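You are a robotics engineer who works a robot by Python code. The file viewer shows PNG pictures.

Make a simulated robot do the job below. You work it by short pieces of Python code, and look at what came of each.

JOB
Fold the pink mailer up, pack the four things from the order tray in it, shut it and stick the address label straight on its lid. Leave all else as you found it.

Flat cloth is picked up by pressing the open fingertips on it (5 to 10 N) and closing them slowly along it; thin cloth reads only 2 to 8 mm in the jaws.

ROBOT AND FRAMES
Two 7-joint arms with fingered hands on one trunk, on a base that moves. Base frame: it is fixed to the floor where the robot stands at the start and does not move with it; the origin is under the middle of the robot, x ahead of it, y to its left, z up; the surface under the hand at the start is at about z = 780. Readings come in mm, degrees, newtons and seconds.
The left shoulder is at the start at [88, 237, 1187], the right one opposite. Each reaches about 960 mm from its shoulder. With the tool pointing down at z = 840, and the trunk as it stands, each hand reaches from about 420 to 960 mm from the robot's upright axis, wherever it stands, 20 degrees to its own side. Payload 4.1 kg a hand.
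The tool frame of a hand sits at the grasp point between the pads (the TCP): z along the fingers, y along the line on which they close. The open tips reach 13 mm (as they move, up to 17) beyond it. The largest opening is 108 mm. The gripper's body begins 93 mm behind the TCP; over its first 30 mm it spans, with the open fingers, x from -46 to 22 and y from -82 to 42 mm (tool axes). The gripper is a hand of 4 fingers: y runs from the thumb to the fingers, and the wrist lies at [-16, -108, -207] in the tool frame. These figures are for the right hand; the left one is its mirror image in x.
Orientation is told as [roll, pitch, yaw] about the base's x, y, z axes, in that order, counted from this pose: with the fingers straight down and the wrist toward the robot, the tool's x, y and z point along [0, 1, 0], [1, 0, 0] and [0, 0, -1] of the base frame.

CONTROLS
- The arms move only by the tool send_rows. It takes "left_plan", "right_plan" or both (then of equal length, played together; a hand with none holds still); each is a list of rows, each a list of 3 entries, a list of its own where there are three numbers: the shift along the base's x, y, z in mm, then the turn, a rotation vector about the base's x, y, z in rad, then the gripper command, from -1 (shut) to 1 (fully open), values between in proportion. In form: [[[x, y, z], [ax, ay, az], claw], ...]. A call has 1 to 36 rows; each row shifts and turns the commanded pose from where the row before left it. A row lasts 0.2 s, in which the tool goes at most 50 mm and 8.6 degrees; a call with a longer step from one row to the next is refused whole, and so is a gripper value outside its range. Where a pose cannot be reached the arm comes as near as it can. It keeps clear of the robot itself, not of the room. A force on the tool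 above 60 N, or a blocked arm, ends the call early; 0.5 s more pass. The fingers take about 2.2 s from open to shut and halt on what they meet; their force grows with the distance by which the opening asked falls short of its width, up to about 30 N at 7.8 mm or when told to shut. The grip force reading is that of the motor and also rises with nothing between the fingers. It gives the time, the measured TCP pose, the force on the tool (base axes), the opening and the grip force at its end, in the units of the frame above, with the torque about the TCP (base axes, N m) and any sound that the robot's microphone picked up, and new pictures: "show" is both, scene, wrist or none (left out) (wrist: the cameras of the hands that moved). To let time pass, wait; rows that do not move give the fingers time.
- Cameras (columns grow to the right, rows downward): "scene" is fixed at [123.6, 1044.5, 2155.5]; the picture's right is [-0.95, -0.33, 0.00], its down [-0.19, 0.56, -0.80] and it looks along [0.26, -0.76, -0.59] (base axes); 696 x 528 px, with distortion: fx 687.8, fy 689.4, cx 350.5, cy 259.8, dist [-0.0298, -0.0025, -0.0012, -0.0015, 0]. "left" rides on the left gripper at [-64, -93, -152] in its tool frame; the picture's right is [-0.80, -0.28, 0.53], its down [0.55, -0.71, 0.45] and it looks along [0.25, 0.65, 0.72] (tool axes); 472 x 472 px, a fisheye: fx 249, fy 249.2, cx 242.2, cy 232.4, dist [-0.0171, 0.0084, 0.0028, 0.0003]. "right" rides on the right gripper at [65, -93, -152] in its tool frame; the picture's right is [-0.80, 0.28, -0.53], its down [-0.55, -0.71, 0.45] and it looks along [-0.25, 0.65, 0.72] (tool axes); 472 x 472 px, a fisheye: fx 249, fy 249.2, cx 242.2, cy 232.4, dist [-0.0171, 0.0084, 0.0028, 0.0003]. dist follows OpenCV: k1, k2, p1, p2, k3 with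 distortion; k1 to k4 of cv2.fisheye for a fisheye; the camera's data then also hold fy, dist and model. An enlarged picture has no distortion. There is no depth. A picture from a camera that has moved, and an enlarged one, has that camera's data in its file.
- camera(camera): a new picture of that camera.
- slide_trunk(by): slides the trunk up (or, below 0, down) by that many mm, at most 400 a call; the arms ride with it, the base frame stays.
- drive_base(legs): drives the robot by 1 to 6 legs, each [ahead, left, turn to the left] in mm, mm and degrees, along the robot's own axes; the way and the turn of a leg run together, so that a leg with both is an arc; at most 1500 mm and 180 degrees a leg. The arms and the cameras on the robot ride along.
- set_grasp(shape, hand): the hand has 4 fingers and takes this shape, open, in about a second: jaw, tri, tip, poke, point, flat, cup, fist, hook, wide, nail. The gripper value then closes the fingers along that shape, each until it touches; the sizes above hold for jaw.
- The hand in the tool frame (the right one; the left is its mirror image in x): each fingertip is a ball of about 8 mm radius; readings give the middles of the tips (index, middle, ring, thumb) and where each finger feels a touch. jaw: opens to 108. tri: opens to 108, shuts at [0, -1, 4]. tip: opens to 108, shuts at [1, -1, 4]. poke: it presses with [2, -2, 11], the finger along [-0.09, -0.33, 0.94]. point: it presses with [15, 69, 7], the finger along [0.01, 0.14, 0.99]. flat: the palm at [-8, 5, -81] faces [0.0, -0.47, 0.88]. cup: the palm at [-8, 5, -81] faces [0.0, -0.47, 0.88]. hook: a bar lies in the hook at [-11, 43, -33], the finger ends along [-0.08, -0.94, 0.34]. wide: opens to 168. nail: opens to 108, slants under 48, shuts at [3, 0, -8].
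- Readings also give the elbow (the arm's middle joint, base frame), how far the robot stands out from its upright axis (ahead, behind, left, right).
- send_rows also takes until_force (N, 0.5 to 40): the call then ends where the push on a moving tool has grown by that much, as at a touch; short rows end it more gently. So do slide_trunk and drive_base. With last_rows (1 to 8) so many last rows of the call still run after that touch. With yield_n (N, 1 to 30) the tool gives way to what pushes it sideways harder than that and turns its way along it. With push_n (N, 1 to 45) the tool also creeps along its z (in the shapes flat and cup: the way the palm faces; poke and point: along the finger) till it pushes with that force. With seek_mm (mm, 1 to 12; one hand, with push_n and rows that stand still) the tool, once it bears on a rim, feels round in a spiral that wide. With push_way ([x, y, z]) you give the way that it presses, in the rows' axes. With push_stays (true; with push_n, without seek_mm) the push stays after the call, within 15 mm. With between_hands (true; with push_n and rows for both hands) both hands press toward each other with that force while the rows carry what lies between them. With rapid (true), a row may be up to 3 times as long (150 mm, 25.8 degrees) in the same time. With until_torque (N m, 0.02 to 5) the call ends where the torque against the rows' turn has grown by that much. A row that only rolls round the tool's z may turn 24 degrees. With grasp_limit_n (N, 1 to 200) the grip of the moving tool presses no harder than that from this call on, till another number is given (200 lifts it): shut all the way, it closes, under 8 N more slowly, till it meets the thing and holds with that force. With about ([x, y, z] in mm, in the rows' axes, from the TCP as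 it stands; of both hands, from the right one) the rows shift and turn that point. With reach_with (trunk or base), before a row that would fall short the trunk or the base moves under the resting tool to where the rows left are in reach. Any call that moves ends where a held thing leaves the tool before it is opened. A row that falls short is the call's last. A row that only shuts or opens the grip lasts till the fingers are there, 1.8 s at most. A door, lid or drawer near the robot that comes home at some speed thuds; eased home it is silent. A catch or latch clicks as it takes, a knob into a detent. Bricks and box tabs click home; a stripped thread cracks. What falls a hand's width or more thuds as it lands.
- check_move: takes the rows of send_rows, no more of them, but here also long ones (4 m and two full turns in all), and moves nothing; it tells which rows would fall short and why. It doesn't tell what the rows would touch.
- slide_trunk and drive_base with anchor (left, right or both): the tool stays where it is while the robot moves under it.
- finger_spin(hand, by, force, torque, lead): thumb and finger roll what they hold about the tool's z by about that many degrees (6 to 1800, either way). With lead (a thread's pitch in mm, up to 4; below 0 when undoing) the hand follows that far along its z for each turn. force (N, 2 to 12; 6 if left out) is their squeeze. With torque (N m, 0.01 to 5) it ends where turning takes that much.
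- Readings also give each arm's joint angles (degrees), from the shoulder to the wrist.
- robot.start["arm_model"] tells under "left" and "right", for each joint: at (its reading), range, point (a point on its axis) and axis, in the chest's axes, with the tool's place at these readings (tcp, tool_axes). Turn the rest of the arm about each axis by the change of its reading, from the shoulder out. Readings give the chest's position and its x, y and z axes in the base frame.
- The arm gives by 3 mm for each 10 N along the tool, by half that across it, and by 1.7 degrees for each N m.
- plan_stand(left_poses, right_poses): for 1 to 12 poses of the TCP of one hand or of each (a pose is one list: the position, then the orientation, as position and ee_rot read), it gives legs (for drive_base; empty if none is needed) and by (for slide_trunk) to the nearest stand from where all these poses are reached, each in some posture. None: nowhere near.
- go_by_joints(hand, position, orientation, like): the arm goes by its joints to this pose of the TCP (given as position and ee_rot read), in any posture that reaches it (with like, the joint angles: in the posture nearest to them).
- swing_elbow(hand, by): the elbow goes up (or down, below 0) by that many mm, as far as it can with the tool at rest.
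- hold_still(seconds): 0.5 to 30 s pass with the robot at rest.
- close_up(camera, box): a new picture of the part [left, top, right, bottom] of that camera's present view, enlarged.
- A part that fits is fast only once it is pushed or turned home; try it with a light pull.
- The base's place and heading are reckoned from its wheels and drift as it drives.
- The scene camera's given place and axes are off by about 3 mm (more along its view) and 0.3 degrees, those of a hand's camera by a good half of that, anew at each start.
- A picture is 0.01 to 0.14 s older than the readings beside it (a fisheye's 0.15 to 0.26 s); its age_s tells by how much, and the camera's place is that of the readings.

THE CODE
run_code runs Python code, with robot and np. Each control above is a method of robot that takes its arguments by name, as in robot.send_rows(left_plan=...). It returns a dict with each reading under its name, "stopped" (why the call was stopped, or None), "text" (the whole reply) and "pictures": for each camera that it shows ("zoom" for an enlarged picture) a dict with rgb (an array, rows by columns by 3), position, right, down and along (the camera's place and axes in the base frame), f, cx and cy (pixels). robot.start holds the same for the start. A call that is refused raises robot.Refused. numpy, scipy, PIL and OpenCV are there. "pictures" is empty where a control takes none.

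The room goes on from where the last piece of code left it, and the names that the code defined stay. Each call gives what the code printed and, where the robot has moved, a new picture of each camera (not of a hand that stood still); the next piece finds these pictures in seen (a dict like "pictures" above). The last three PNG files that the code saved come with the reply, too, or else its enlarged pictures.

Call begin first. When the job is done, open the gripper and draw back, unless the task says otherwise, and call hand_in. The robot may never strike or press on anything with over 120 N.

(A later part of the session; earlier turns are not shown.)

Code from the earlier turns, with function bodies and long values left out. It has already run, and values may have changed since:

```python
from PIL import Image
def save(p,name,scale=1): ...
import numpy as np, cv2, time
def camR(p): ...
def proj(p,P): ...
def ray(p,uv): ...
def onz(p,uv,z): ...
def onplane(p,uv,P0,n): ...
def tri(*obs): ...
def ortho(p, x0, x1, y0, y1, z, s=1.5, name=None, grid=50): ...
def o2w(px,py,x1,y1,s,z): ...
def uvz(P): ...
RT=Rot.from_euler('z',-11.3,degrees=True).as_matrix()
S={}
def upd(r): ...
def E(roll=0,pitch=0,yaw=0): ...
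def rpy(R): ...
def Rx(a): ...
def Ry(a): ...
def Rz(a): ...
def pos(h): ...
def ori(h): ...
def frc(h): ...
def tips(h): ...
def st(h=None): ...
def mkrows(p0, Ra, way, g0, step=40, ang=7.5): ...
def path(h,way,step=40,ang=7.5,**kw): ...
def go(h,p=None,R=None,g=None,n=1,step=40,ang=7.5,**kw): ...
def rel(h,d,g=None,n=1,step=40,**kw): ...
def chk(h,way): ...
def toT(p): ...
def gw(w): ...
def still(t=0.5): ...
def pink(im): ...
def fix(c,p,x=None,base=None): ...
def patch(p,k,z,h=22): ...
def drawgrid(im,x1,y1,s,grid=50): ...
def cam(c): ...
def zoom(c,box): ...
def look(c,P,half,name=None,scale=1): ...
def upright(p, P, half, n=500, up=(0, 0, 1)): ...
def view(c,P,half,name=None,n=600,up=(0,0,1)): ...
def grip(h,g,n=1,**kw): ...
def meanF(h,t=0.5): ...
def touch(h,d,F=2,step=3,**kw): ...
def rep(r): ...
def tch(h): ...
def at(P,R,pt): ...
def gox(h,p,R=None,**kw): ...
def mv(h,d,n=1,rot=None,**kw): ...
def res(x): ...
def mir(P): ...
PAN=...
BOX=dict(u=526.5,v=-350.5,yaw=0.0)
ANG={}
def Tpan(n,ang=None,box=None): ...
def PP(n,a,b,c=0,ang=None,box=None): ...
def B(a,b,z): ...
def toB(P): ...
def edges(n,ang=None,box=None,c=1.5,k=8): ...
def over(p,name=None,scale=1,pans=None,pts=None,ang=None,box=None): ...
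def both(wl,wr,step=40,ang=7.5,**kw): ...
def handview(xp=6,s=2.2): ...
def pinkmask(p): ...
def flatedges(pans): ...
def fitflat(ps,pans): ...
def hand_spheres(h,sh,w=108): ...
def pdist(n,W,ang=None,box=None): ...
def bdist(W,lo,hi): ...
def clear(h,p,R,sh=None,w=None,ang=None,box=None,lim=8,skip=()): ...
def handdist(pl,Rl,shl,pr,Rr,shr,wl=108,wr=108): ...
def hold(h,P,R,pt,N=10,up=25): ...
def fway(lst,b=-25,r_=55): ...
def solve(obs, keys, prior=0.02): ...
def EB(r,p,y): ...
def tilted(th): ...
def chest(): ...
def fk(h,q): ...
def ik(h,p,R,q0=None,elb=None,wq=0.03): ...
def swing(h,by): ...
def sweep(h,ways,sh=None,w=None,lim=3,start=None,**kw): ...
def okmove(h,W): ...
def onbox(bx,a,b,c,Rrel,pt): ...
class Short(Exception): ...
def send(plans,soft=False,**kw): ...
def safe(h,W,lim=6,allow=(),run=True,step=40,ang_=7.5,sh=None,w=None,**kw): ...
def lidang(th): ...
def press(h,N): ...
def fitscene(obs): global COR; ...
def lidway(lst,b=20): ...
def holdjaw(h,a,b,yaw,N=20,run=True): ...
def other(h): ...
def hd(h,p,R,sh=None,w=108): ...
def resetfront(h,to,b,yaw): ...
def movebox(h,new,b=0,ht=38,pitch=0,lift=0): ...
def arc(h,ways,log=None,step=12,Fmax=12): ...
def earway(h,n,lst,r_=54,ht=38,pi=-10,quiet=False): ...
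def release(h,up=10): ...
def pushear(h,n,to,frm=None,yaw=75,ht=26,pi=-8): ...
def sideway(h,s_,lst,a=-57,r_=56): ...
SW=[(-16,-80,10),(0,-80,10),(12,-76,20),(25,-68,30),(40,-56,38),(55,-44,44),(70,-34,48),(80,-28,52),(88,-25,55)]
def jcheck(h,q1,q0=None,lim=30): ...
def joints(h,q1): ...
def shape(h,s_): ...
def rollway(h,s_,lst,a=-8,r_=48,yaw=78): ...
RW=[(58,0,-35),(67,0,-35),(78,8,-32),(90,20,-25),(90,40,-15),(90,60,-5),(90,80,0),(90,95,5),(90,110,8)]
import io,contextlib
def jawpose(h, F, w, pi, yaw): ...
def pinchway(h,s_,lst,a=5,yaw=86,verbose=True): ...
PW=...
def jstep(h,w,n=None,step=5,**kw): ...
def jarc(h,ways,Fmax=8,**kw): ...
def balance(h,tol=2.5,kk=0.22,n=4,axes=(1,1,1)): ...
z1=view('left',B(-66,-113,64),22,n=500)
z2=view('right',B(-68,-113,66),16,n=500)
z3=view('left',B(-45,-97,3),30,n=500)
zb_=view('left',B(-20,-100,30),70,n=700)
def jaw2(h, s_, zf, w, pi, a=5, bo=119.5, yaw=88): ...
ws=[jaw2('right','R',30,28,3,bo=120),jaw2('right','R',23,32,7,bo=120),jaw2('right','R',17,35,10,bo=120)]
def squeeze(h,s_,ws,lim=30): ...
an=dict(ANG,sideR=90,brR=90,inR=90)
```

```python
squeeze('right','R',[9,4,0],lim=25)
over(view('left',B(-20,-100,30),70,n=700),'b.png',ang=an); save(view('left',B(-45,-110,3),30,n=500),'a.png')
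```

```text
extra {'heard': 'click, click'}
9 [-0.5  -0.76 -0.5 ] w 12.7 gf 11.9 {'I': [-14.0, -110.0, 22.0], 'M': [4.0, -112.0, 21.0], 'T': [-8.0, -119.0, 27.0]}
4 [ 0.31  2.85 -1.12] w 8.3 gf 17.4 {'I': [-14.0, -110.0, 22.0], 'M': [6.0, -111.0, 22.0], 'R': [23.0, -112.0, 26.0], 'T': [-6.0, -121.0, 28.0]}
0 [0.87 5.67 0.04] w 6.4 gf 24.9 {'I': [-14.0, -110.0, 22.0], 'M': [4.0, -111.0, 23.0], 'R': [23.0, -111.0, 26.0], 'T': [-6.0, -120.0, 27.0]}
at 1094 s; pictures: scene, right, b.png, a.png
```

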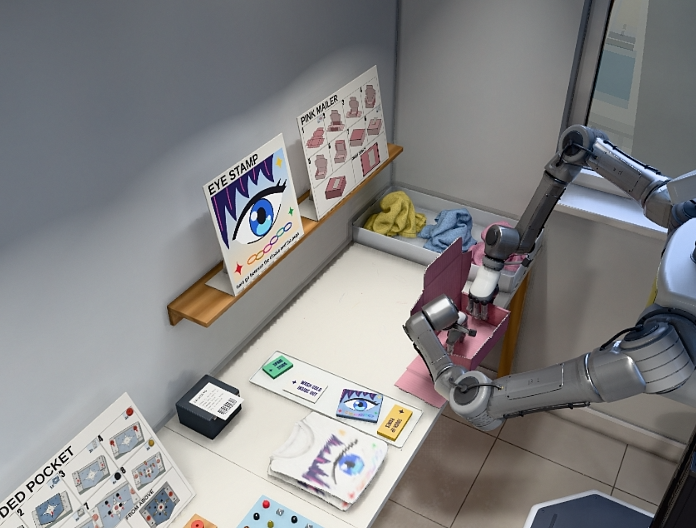

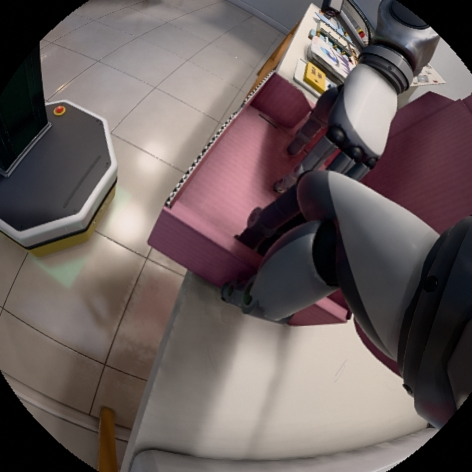

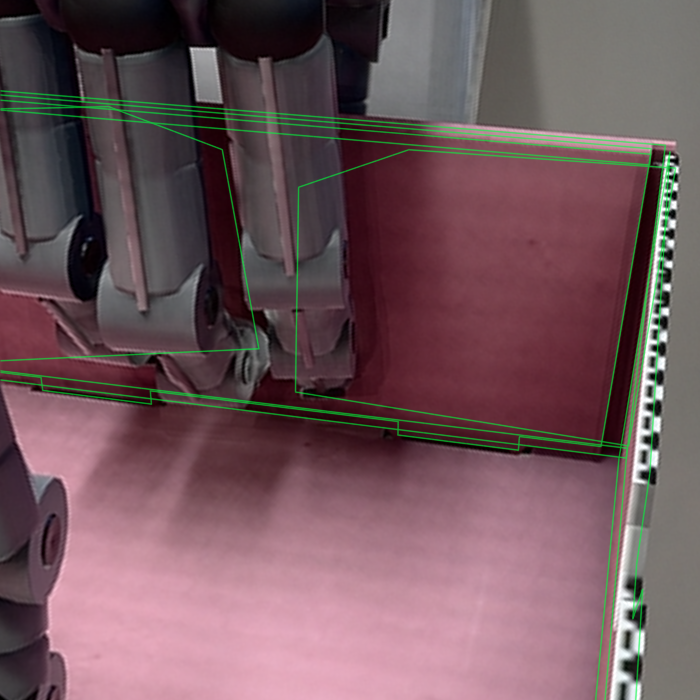

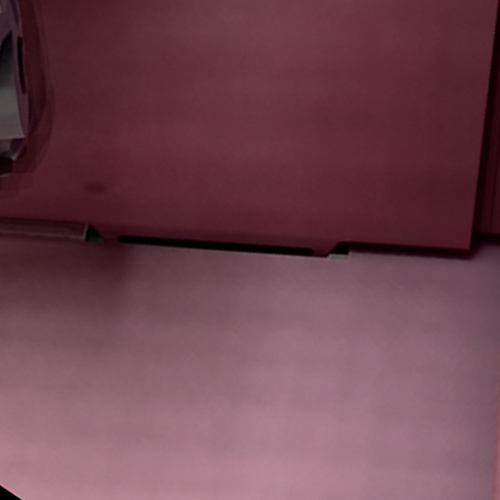

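```python
ANG.update(sideR=90,brR=90,inR=90,feR=90,beR=90,back=87)
mv('right',[0,1,0],1); grip('right',gw(35),2); still(1); a=view('left',B(-20,-100,30),90,n=600); over(a,'a.png')
release('left',12); mv('left',[0,0,100],4); safe('left',[([300,-130,930],E(0,0,-45))],lim=8)
grip('right',-1,3,grasp_limit_n=12); print(meanF('right'),S['right_gripper_width'],tch('right')); still()
pL=cam('left'); fitflat([pL],['inL','sideL'])
def carry(h,new,step=6):
    T0=Tpan('base'); nb=dict(BOX,**new); D=Tpan('base',box=nb)@np.linalg.inv(T0)
    go(h,D[:3,:3]@pos(h)+D[:3,3],D[:3,:3]@ori(h),step=step,ang=1.5); BOX.update(nb); print(meanF(h))
carry('right',dict(u=380,v=-352,yaw=3)); still()
pL=cam('left'); fitflat([pL],['inL','sideL']); over(pL,'b.png',1.8); st()
```

```text
[-0.47  0.53  0.02] 8.4 {'I': [350.3, -468.9, 802.2], 'M': [369.3, -471.9, 802.8], 'R': [387.3, -473.2, 804.4], 'T': [358.6, -479.1, 807.1]}
Traceback (most recent call last):
  File "code96", line 6, in <module>
    pL=cam('left'); fitflat([pL],['inL','sideL'])
                    ~~~~~~~^^^^^^^^^^^^^^^^^^^^^^
  File "code20", line 27, in fitflat
    A=np.array(A);bb=np.array(bb); x=least_squares(lambda x:A@x-bb,np.zeros(3),loss='soft_l1').x
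                                     ~~~~~~~~~~~~~^^^^^^^^^^^^^^^^^^^^^^^^^^^^^^^^^^^^^^^^^^^^
  File "code20", line 27, in <lambda>
    A=np.array(A);bb=np.array(bb); x=least_squares(lambda x:A@x-bb,np.zeros(3),loss='soft_l1').x
                                                            ~^~
ValueError: matmul: Input operand 1 has a mismatch in its core dimension 0, with gufunc signature (n?,k),(k,m?)->(n?,m?) (size 3 is different from 0)
at 1106 s; pictures: scene, left, a.png
```

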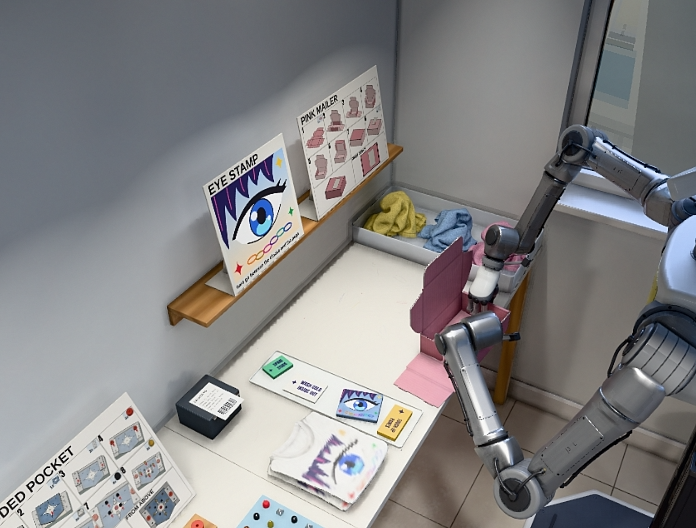

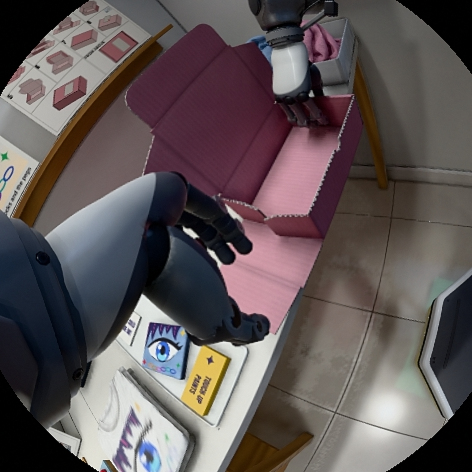

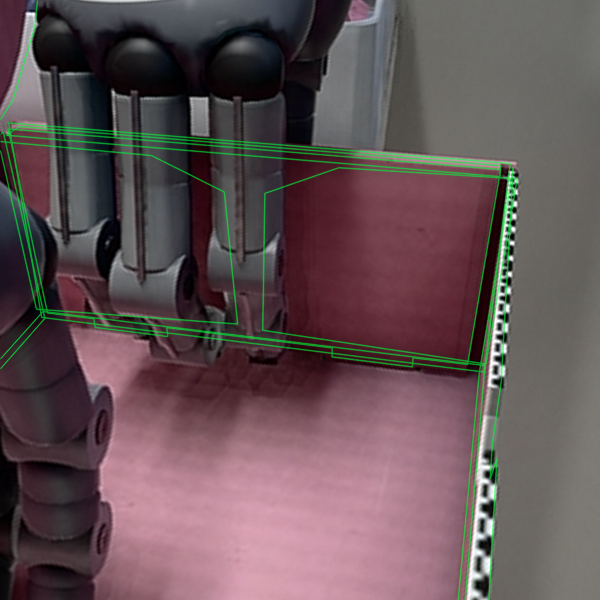

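```python
def carry(h,new,step=6):
    T0=Tpan('base'); nb=dict(BOX,**new); D=Tpan('base',box=nb)@np.linalg.inv(T0)
    go(h,D[:3,:3]@pos(h)+D[:3,3],D[:3,:3]@ori(h),step=step,ang=1.5); BOX.update(nb); print(meanF(h))
safe('left',[([370,-80,930],E(0,0,-55))],lim=8); shape('left','point'); still()
pL=cam('left'); over(pL,'b.png',1.8); over(look('scene',B(0,30,80),220),'a.png',1.2)
```

```text
at 1110 s; pictures: scene, left, b.png, a.png
```

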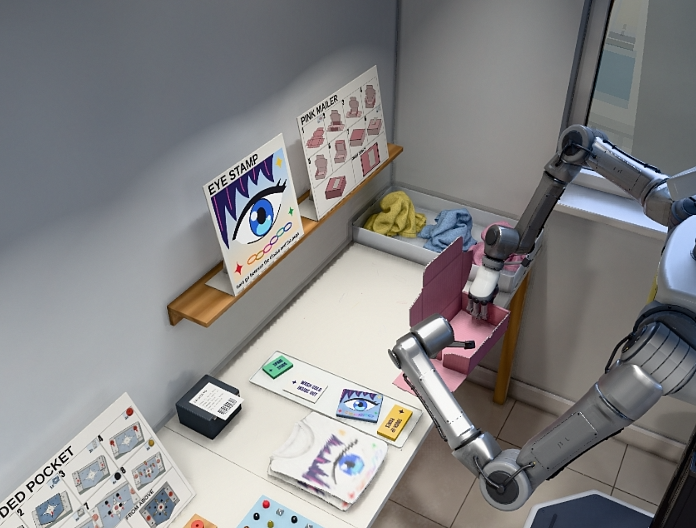

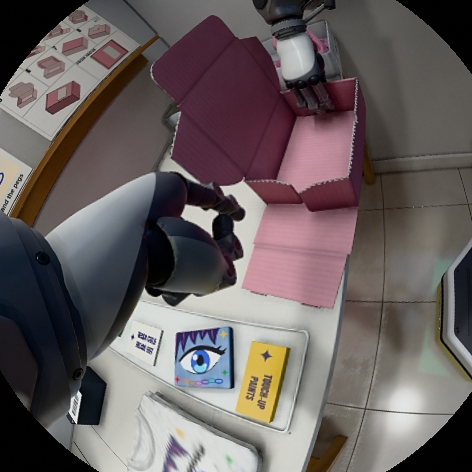

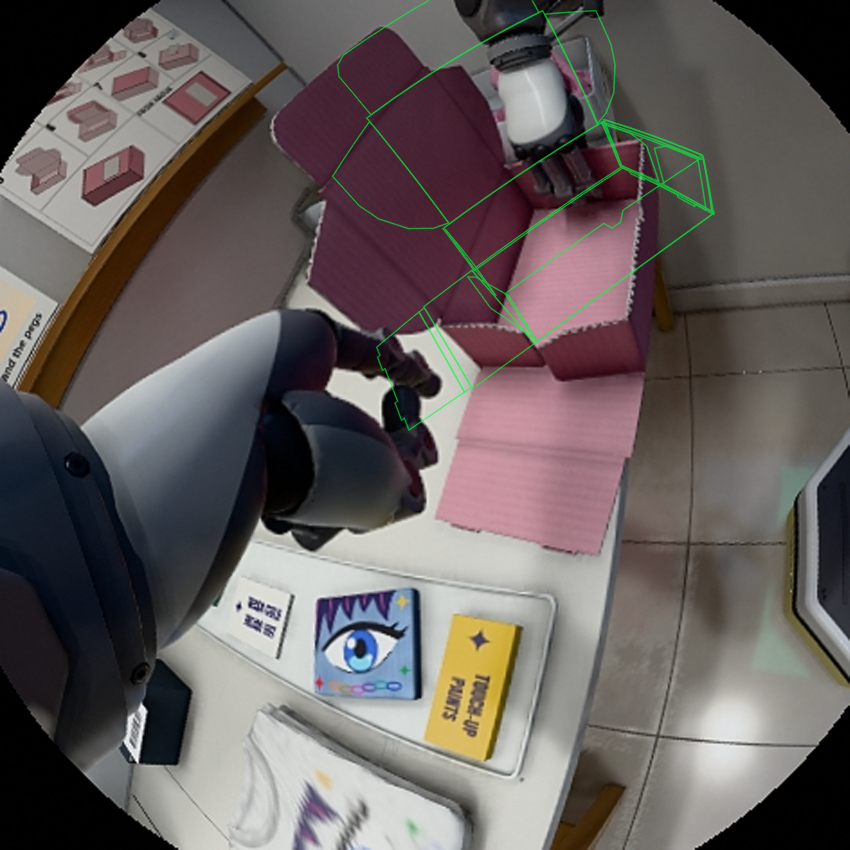

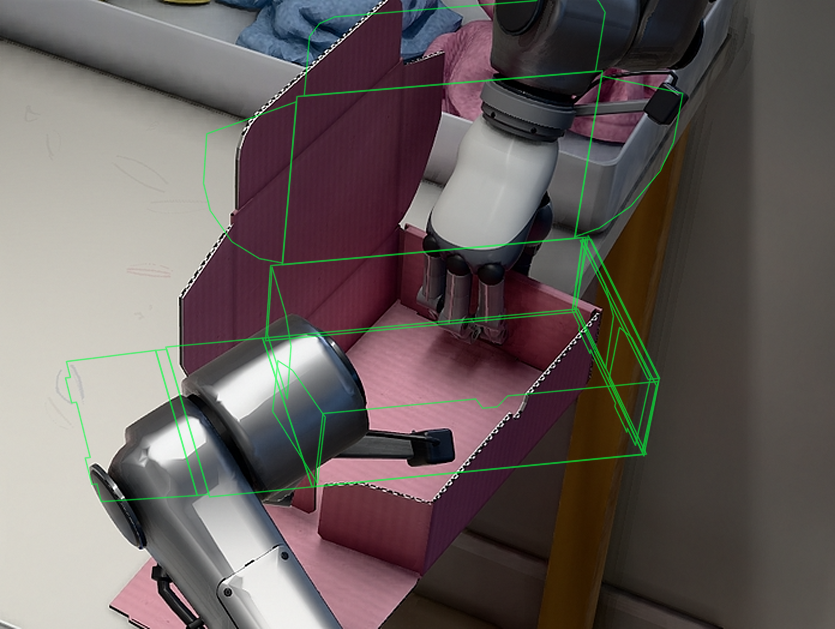

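```python
_fitflat=fitflat
def fitflat(ps,pans):
    old=dict(BOX)
    try: _fitflat(ps,pans)
    except Exception as e: BOX.update(old); print('fit failed'); return
    if np.hypot(BOX['u']-old['u'],BOX['v']-old['v'])>20 or abs(BOX['yaw']-old['yaw'])>9: BOX.update(old); print('fit rejected')
BOX.update(u=373.5,v=-358.7,yaw=-5); k=1.8
solve([(pL,'inL',(71,262),np.array((436,519))/k),(pL,'inL',(-71,262),np.array((598,554))/k),(pL,'sideL',(-76.5,188.5),np.array((631,457))/k),(pL,'base',(-76.5,117.5),np.array((645,372))/k),(pL,'sideR',(-76.5,-188.5),np.array((641,139))/k)],['u','v','yaw'])
carry('right',dict(u=382,v=-352,yaw=3)); still()
pL=cam('left'); fitflat([pL],['inL','sideL']); over(pL,'b.png',1.8); zb_=view('left',B(0,115,40),110,n=600); over(zb_,'a.png'); st()
```

```text
{'u': 374.7, 'v': -361.5, 'yaw': -6.8} res 1.6
[-0.    0.26  0.4 ]
fit {'u': 385.6, 'v': -357.0, 'yaw': -0.9} 37 0.34
L p [370.6 -80.  929.4] rpy [ -0.4  -0.1 -54.9] F [ 0.9  0.1 -0.7] w 0.2 gf 0.0 point elb [ 66. 165. 978.] q [  24   25   -8  102 -128   88  152]
R p [ 381.8 -468.3  808.2] rpy [ 0.  10.  92.7] F [ 0.6 -0.6 -0.4] w 8.7 gf 11.8 jaw elb [ 227. -647. 1303.] q [  85   50 -140   85    2   25   58]
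at 1114 s; pictures: scene, right, b.png, a.png
```

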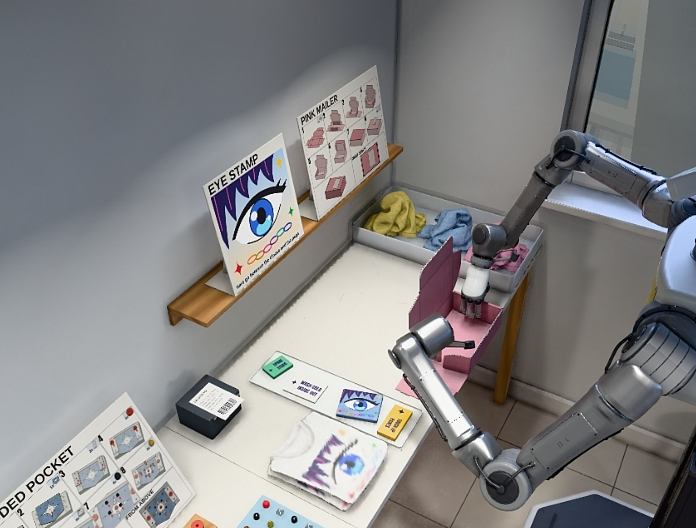

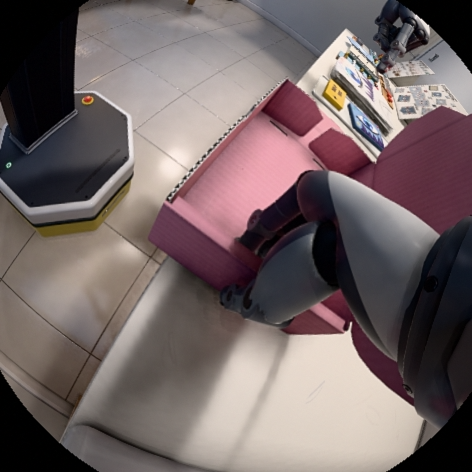

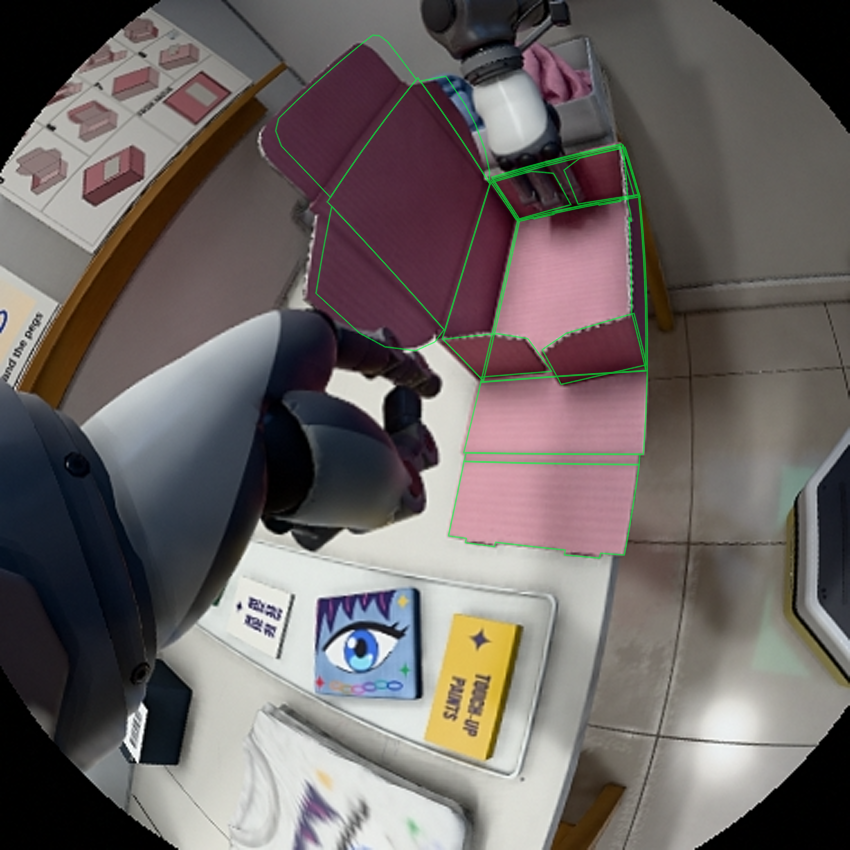

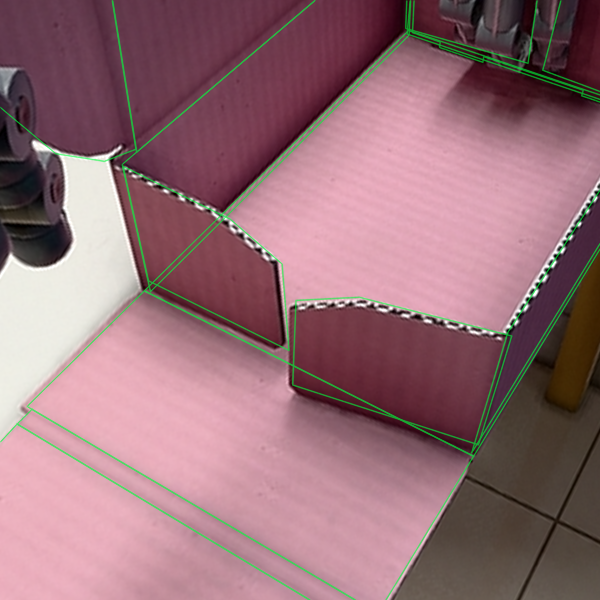

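```python
ANG.update(back=85,lid=2,feL=77,beL=88)
carry('right',dict(u=379,v=-355,yaw=4.5)); grip('right',gw(45),2); mv('right',[0,0,85],3); grip('right',1); still()
pL=cam('left'); BOX['yaw']-=1.5; fitflat([pL,cam('right')],['inL','sideL'])
holdjaw('right',5,-10,80,20)
pushear('left','feL',108,yaw=70); mv('left',[-10,40,20],2); still()
ANG['feL']=88; zb_=view('left',B(0,115,40),110,n=600); over(zb_,'a.png'); over(view('right',B(0,115,40),110,n=600),'b.png'); st()
```

```text
[-0.34 -0.18  0.3 ]
fit {'u': 377.1, 'v': -353.4, 'yaw': 1.9} 67 1.34
press 20.4 {'M': [403.0, -302.1, 782.6], 'T': [377.9, -432.7, 782.7]}
[ 0.23  0.58 -0.17] {'I': [348.4, -253.5, 805.0]}
L p [ 320.6 -100.6  891.9] rpy [ -0.   -7.9 -68.1] F [-0.1 -0.3 -0.2] w 103.8 gf 0.1 point elb [ 10. 172. 945.] q [  16   24   -9  103 -118   81  135]
R p [ 382.1 -363.1  793.6] rpy [-0.  -1.8 82.1] F [-3.6 -5.8 23.4] w 101.5 gf 0.1 jaw elb [ 207. -666. 1216.] q [  69   50 -115   84  -16   19   78]
at 1143 s; pictures: scene, right, left, a.png, b.png
```

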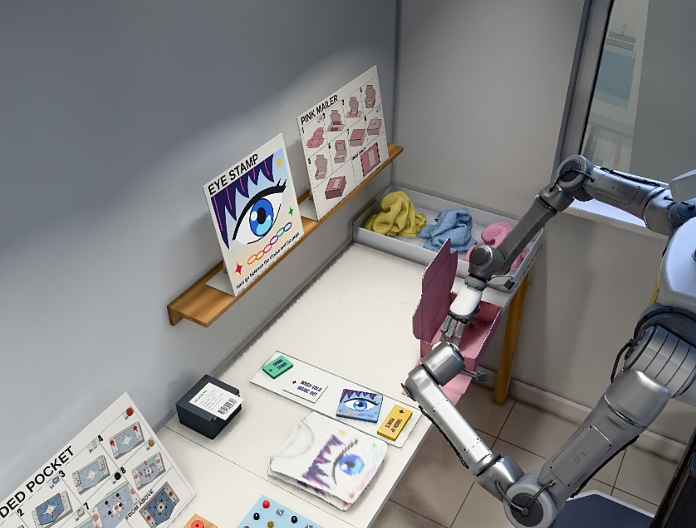

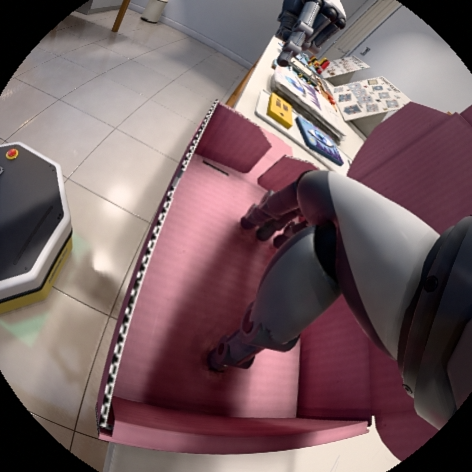

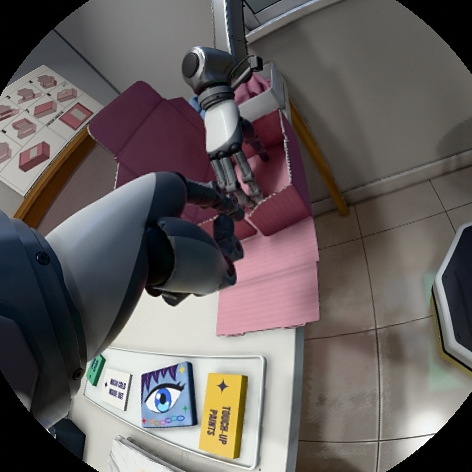

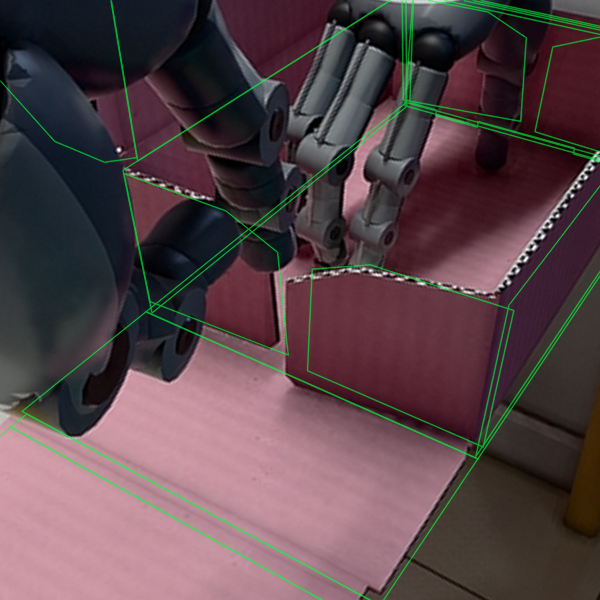

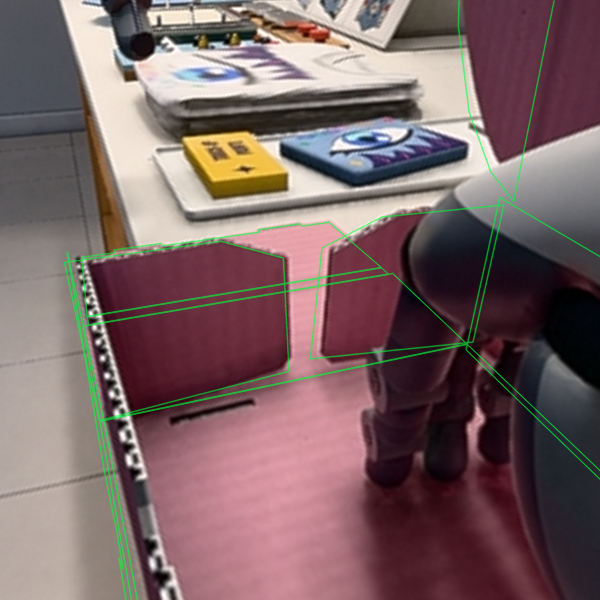

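```python
za=view('right',B(0,115,40),110,n=600)
solve([(zb_,'feL',(-130,188),(287,281),0),(za,'feL',(-130,188),(286,257),0),(zb_,'front',(-146.5,115.5),(499,293),0),(za,'front',(-146.5,115.5),(83,260),0),(zb_,'sideL',(-76.5,188.5),(381,588)),(zb_,'base',(-76.5,117.5),(469,448)),(za,'base',(-42,112.5),(212,412))],['u','v','feL','front'])
pushear('left','feL',118,yaw=72); mv('left',[-10,40,20],2); still()
ANG['feL']=88; zb_=view('left',B(0,115,40),110,n=600); over(zb_,'a.png'); over(view('right',B(0,115,40),110,n=600),'b.png')
```

```text
{'u': 381.0, 'v': -357.9, 'feL': 79.3, 'front': 90.2} res 1.3
[0.08 0.75 0.27] {'I': [353.3, -268.3, 802.6]}
at 1160 s; pictures: scene, left, a.png, b.png
```

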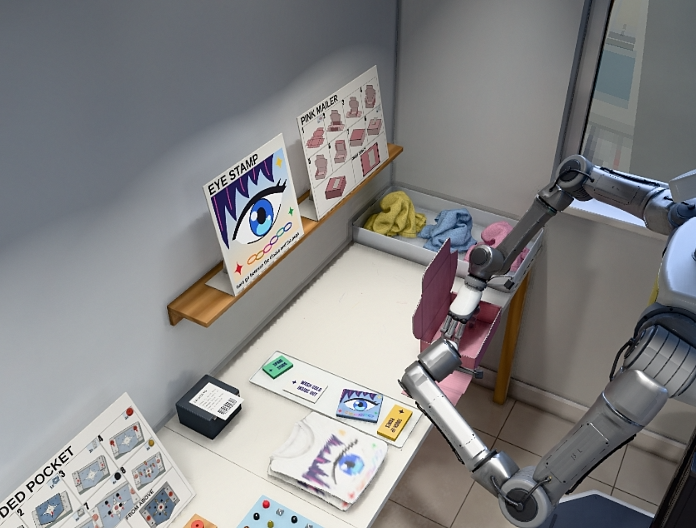

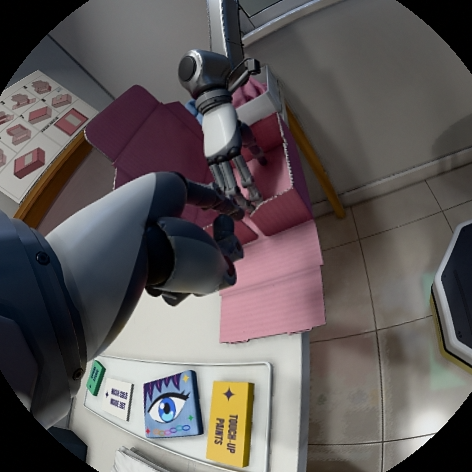

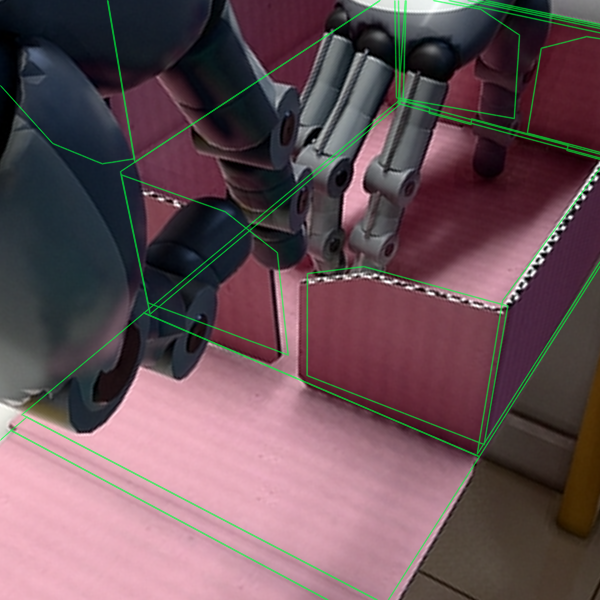

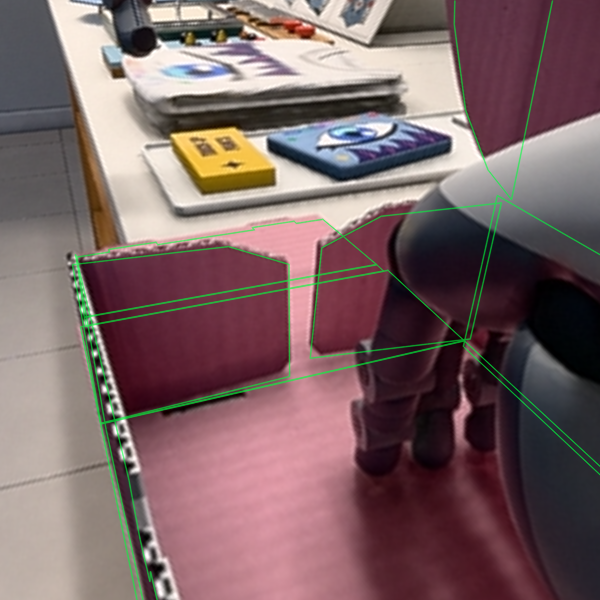

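```python
ANG.update(feL=87,beL=86,front=90)
with contextlib.redirect_stdout(io.StringIO()): ws=sideway('left','L',SW,a=-62)
W=[([240,-130,860],EB(0,-25,-30)),(ws[0][0]+[-55,0,60],EB(0,-60,-10)),(ws[0][0]+[-45,0,0],ws[0][1]),ws[0]]
print(okmove('left',W+ws),sweep('left',W,lim=8),[clear('left',*w,skip=list(PAN),lim=8) for w in ws[:3]])
press('right',20)
safe('left',W,lim=4,step=30); gox('left',*ws[0]); st('left')
try: arc('left',ws[1:],step=6,Fmax=6,log=lambda:RT.T@S['right_mean force'])
except Short as e: print(e)
still(2); over(view('right',B(0,130,60),130,n=600),'b.png',ang=dict(ANG,sideL=90))
```

```text
(True, 'every row is in reach') {'table': ('Itip', 7.3, 3)} [{'table': ('Itip', 7.3)}, {'table': ('Itip', 7.5)}, {}]
press 21.9 {'M': [402.3, -300.5, 783.7], 'T': [378.5, -429.7, 784.3]}
L p [ 304.3 -174.6  693.1] rpy [  0.4 -79.7  -8.6] F [0.3 0.8 0.2] w 0.0 gf 0.0 point elb [-32.  15. 902.] q [  11    3  -48   27 -138  -87  166]
[ 0.43 -0.2  -0.82] None [-2.87 -2.91 22.8 ]
[ 0.12 -0.06 -2.05] {'I': [297.1, -181.2, 794.8]} [-2.11 -3.22 22.32]
[-0.75 -0.05 -2.62] {'I': [298.9, -183.5, 808.4]} [-2.25 -3.4  22.15]
[-0.3   1.08 -2.34] {'I': [312.8, -195.1, 819.9]} [-2.26 -3.05 21.82]
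[ 0.68  1.51 -0.99] {'I': [312.0, -209.4, 830.7]} [-2.43 -3.4  21.84]
[ 0.13  2.22 -0.36] {'I': [316.2, -226.0, 830.3]} [-2.47 -3.32 22.42]
[-0.09  1.8  -0.71] {'I': [317.1, -234.1, 832.6]} [-2.1  -3.9  22.16]
[-0.22  4.91  1.25] {'I': [316.7, -238.7, 833.6]} [-2.44 -4.07 21.91]
at 1186 s; pictures: scene, left, b.png
```

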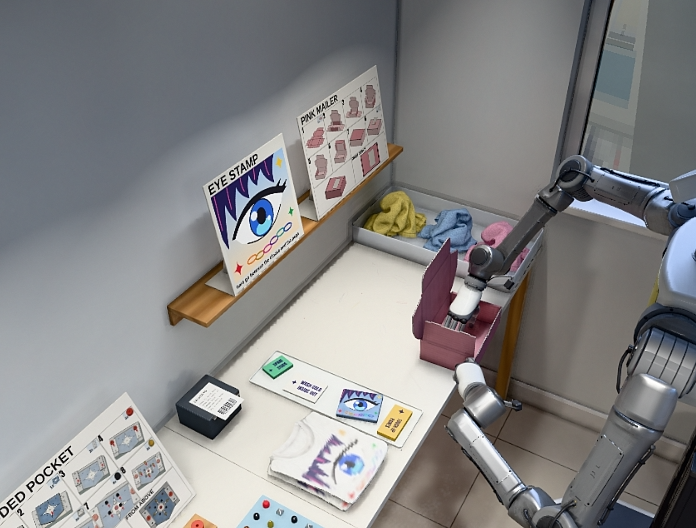

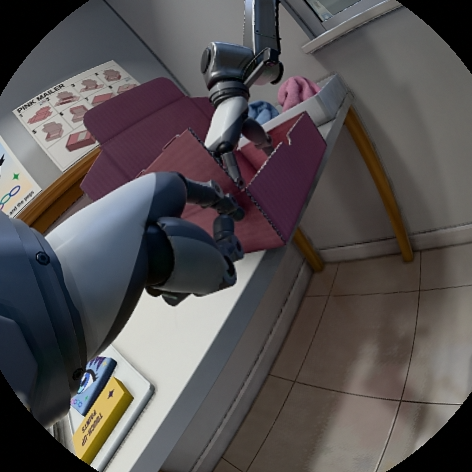

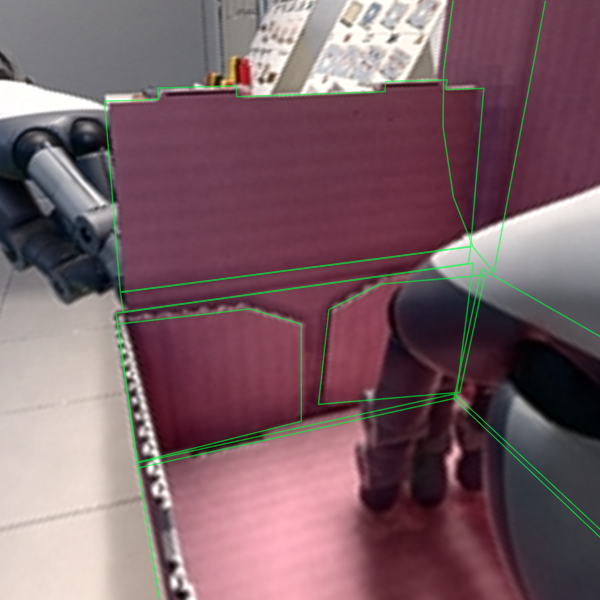

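```python
path('left',[ws[6],ws[5]],step=6); mv('left',[-35,35,15],3); ANG['sideL']=66
safe('left',[([260,-100,940],EB(0,-20,-55))],lim=6); st('left')
release('right',12); mv('right',[0,0,70],3); grip('right',gw(54),1); still()
zb_=view('left',B(-20,130,60),130,n=600); over(zb_,'a.png'); za=view('right',B(0,60,30),150,n=700); over(za,'b.png')
q1,e,P=ik('left',pos('left'),ori('left'),q0=[60,70,-100,110,0,0,80]); print(q1.round(),e,P[3],jcheck('left',q1))
```

```text
L p [259.6 -97.8 940. ] rpy [  0.3 -20.2 -53. ] F [ 0.5  0.3 -0.4] w 0.0 gf 0.0 point elb [-63. 261. 983.] q [   6   40  -15  124 -119   57  160]
[ 48.  71. -92. 132. -19. -25.  83.] 0.019978943651272348 [  71.96  351.44 1208.1 ] ({}, array([-116., -218.,  940.]), array([ 260.,  351., 1267.]), 161.8)
at 1199 s; pictures: scene, right, left, a.png, b.png
```

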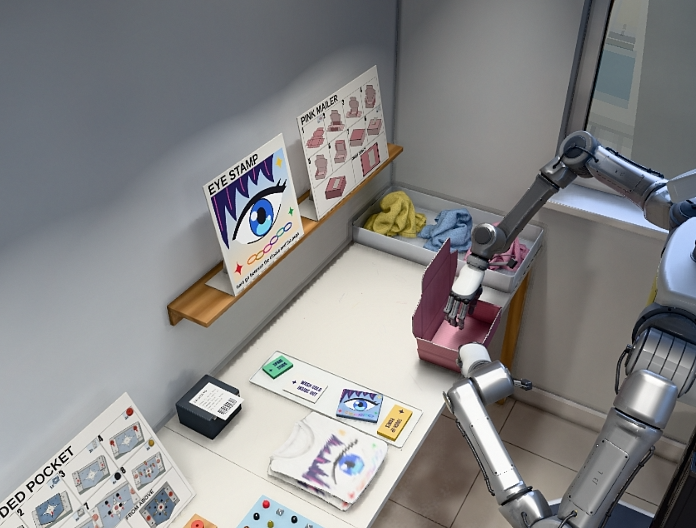

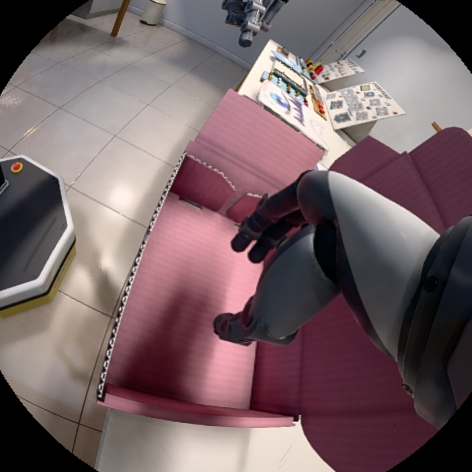

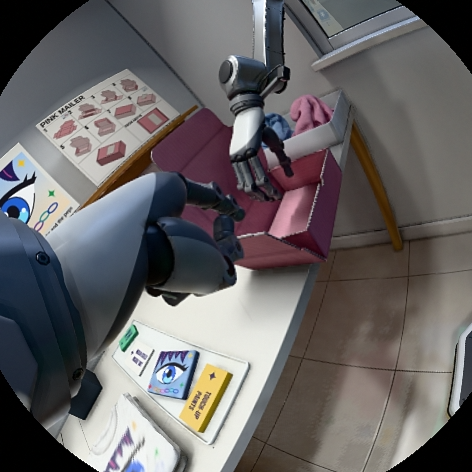

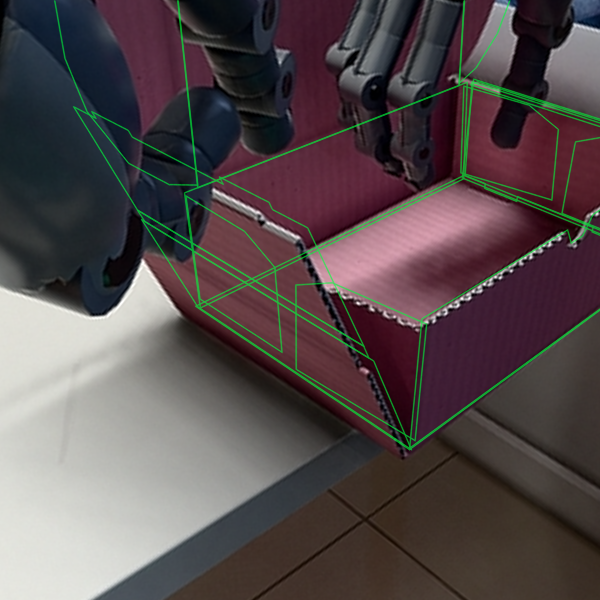

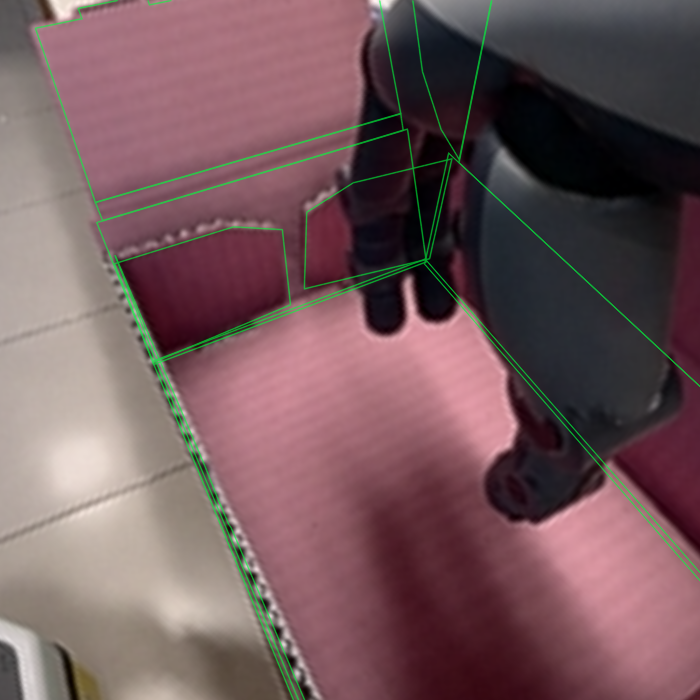

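```python
joints('left',q1); ANG['sideL']=64
R=EB(0,-1,80); p=B(8,-42,14)
safe('right',[(p+[0,0,60],R),(p+[0,0,8],R)],lim=4); gox('right',p+[0,0,6],R); touch('right',[0,0,-12],2.5,1.5); press('right',18)
with contextlib.redirect_stdout(io.StringIO()): wr=rollway('left','L',[(56,0,-28),(67,0,-28),(78,8,-28)],yaw=66)+rollway('left','L',RW[3:7]+[(90,95,5),(90,108,8),(90,120,12)],yaw=72)
W=[(wr[0][0]+[-10,10,50],wr[0][1]),wr[0]]; print(okmove('left',W+wr),[hd('left',*w)[0] for w in wr]); safe('left',W,step=25); st('left')
try: arc('left',wr[1:],step=6,Fmax=5)
except Short as e: print(e)
still(1); an=dict(ANG,sideL=88,brL=90,inL=25); over(view('right',B(-20,100,50),90,n=600),'b.png',ang=an); save(view('left',B(-60,110,55),50,n=500),'a.png')
```

```text
press 19.4 {'I': [382.8, -360.4, 782.1], 'M': [407.4, -366.0, 782.0], 'T': [384.6, -436.8, 782.5]}
(True, 'every row is in reach') [172.7, 157.4, 134.6, 98.5, 80.4, 64.4, 51.9, 45.3, 41.7, 39.7]
L p [ 353.3 -100.5  850.5] rpy [ -0.2 -28.  -64.2] F [-0.  -0.5  0. ] w 0.0 gf 0.1 point elb [  65.  307. 1098.] q [ 34  57 -73  99 -18   9  69]
[-0.37  0.66  0.41] None 
[-0.04  0.19  0.03] {'I': [368.5, -221.2, 904.8]} 
[ 0.16  1.87 -0.11] {'I': [367.9, -261.1, 907.3]} 
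[0.44 1.3  1.7 ] {'I': [370.2, -275.5, 899.8]} 
[0.12 1.4  1.68] {'I': [367.2, -290.6, 885.1]} 
[-0.1   0.65  1.44] {'I': [369.3, -302.9, 872.0]} 
[-0.31 -1.2   1.78] {'I': [371.3, -296.3, 855.6]} 
[ 0.93 -0.58  1.72] {'I': [370.7, -296.1, 848.4]} 
[-0.37 -0.42  1.76] {'I': [370.0, -292.4, 832.9]}
at 1229 s; pictures: scene, right, left, b.png, a.png
```

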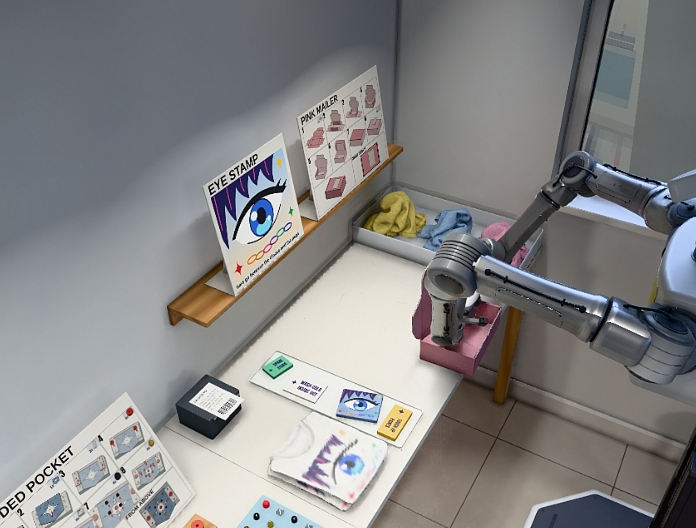

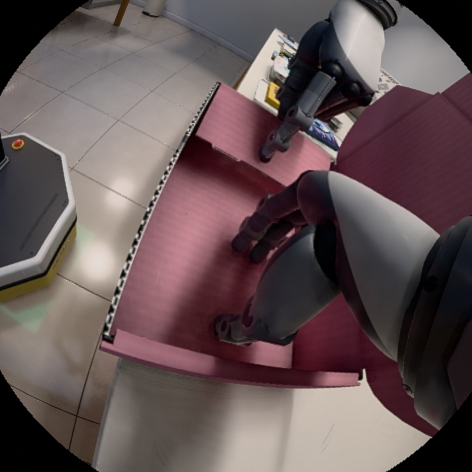

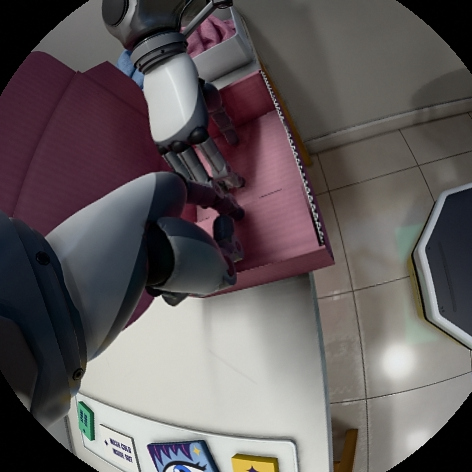

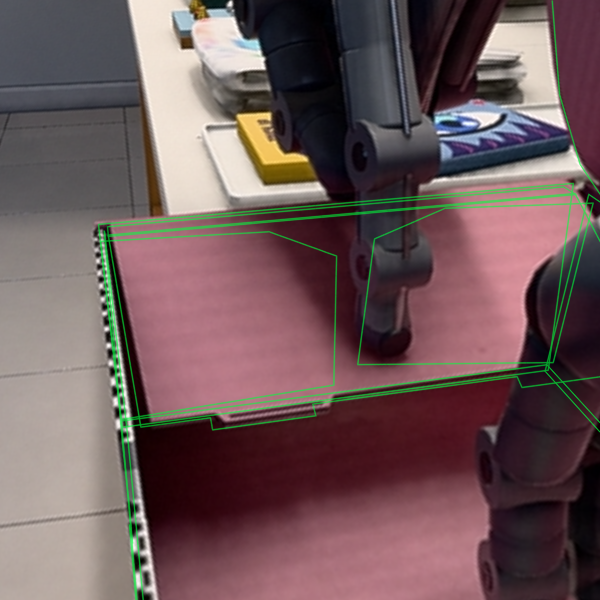

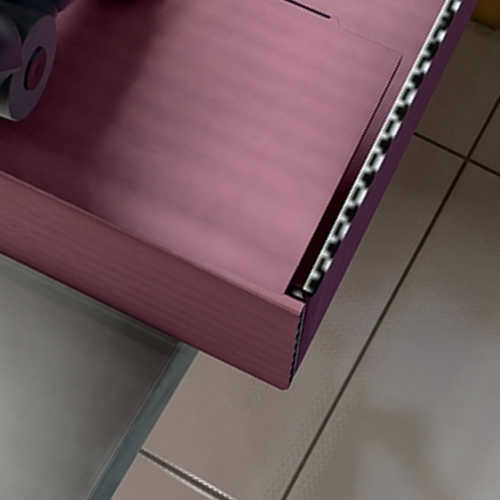

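```python
path('left',[wr[-2],wr[-3],wr[-4],wr[-5]],step=8); mv('left',[0,10,50],2); ANG.update(sideL=66,brL=68,inL=5)
safe('left',[(pos('left')+[-20,50,30],EB(0,-8,-70))],lim=5); shape('left','jaw'); grip('left',gw(70),1,grasp_limit_n=20)
PW2=PW[:6]+[(90,136,45,9,42,-5)]
wp=pinchway('left','L',PW2,verbose=False)
ws=[jaw2('left','L',38,36,0,bo=121),jaw2('left','L',30,34,3,bo=121),jaw2('left','L',23,34,7,bo=121),jaw2('left','L',17,35,10,bo=121)]
W=[(wp[0][0]+[0,10,35],wp[0][1]),wp[0][:2]]; print(okmove('left',W+wp+ws),hd('left',*ws[-1][:2],'jaw',35)); safe('left',W,w=70,step=30); gox('left',*wp[0][:2])
try: jarc('left',wp[1:]+ws,Fmax=7)
except Short as e: print(e)
an=dict(ANG,sideL=90,brL=100,inL=55); over(view('right',B(-20,100,30),80,n=600),'b.png',ang=an); st('left')
```

```text
(True, 'every row is in reach') (15.2, 'R1', 'M1')
[ 0.4  -0.1   0.16] w 69.7 gf 0.1 {}
[-0.63  0.37  0.18] w 69.9 gf 0.1 {'I': [-19.0, 80.0, 94.0]}
[0.48 0.19 0.34] w 69.7 gf 0.0 {'M': [8.0, 67.0, 73.0]}
[0.13 0.37 1.02] w 66.1 gf 0.0 {'M': [9.0, 64.0, 59.0]}
[ 0.32 -0.1   0.94] w 51.8 gf 0.1 {'M': [10.0, 68.0, 47.0]}
[-0.2   0.71  2.07] w 43.6 gf 7.9 {'I': [-14.0, 77.0, 41.0], 'M': [8.0, 73.0, 37.0], 'T': [-8.0, 123.0, 43.0]}
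[-1.44  1.96  3.15] w 36.6 gf 6.1 {'I': [-11.0, 84.0, 35.0], 'M': [7.0, 82.0, 33.0], 'R': [24.0, 87.0, 40.0], 'T': [-2.0, 122.0, 40.0]}
[-0.12  2.36  3.66] w 33.1 gf 5.8 {'I': [-15.0, 89.0, 27.0], 'M': [3.0, 88.0, 26.0], 'R': [19.0, 91.0, 31.0], 'T': [-7.0, 123.0, 35.0]}
[-0.63  2.34  2.2 ] w 33.5 gf 3.6 {'I': [-13.0, 86.0, 20.0], 'M': [4.0, 87.0, 19.0], 'T': [-5.0, 123.0, 30.0]}
[-0.39  1.04  1.75] w 36.1 gf 0.0 {'I': [-14.0, 84.0, 14.0], 'M': [4.0, 85.0, 14.0], 'T': [-5.0, 124.0, 27.0]}
L p [ 371.3 -257.2  804.9] rpy [  0.1  10.  -86. ] F [-1.1  1.   2.1] w 36.1 gf 0.0 jaw elb [ 277.   14. 1281.] q [  93   20 -136   82    0   10   93]
at 1255 s; pictures: scene, left, b.png
```

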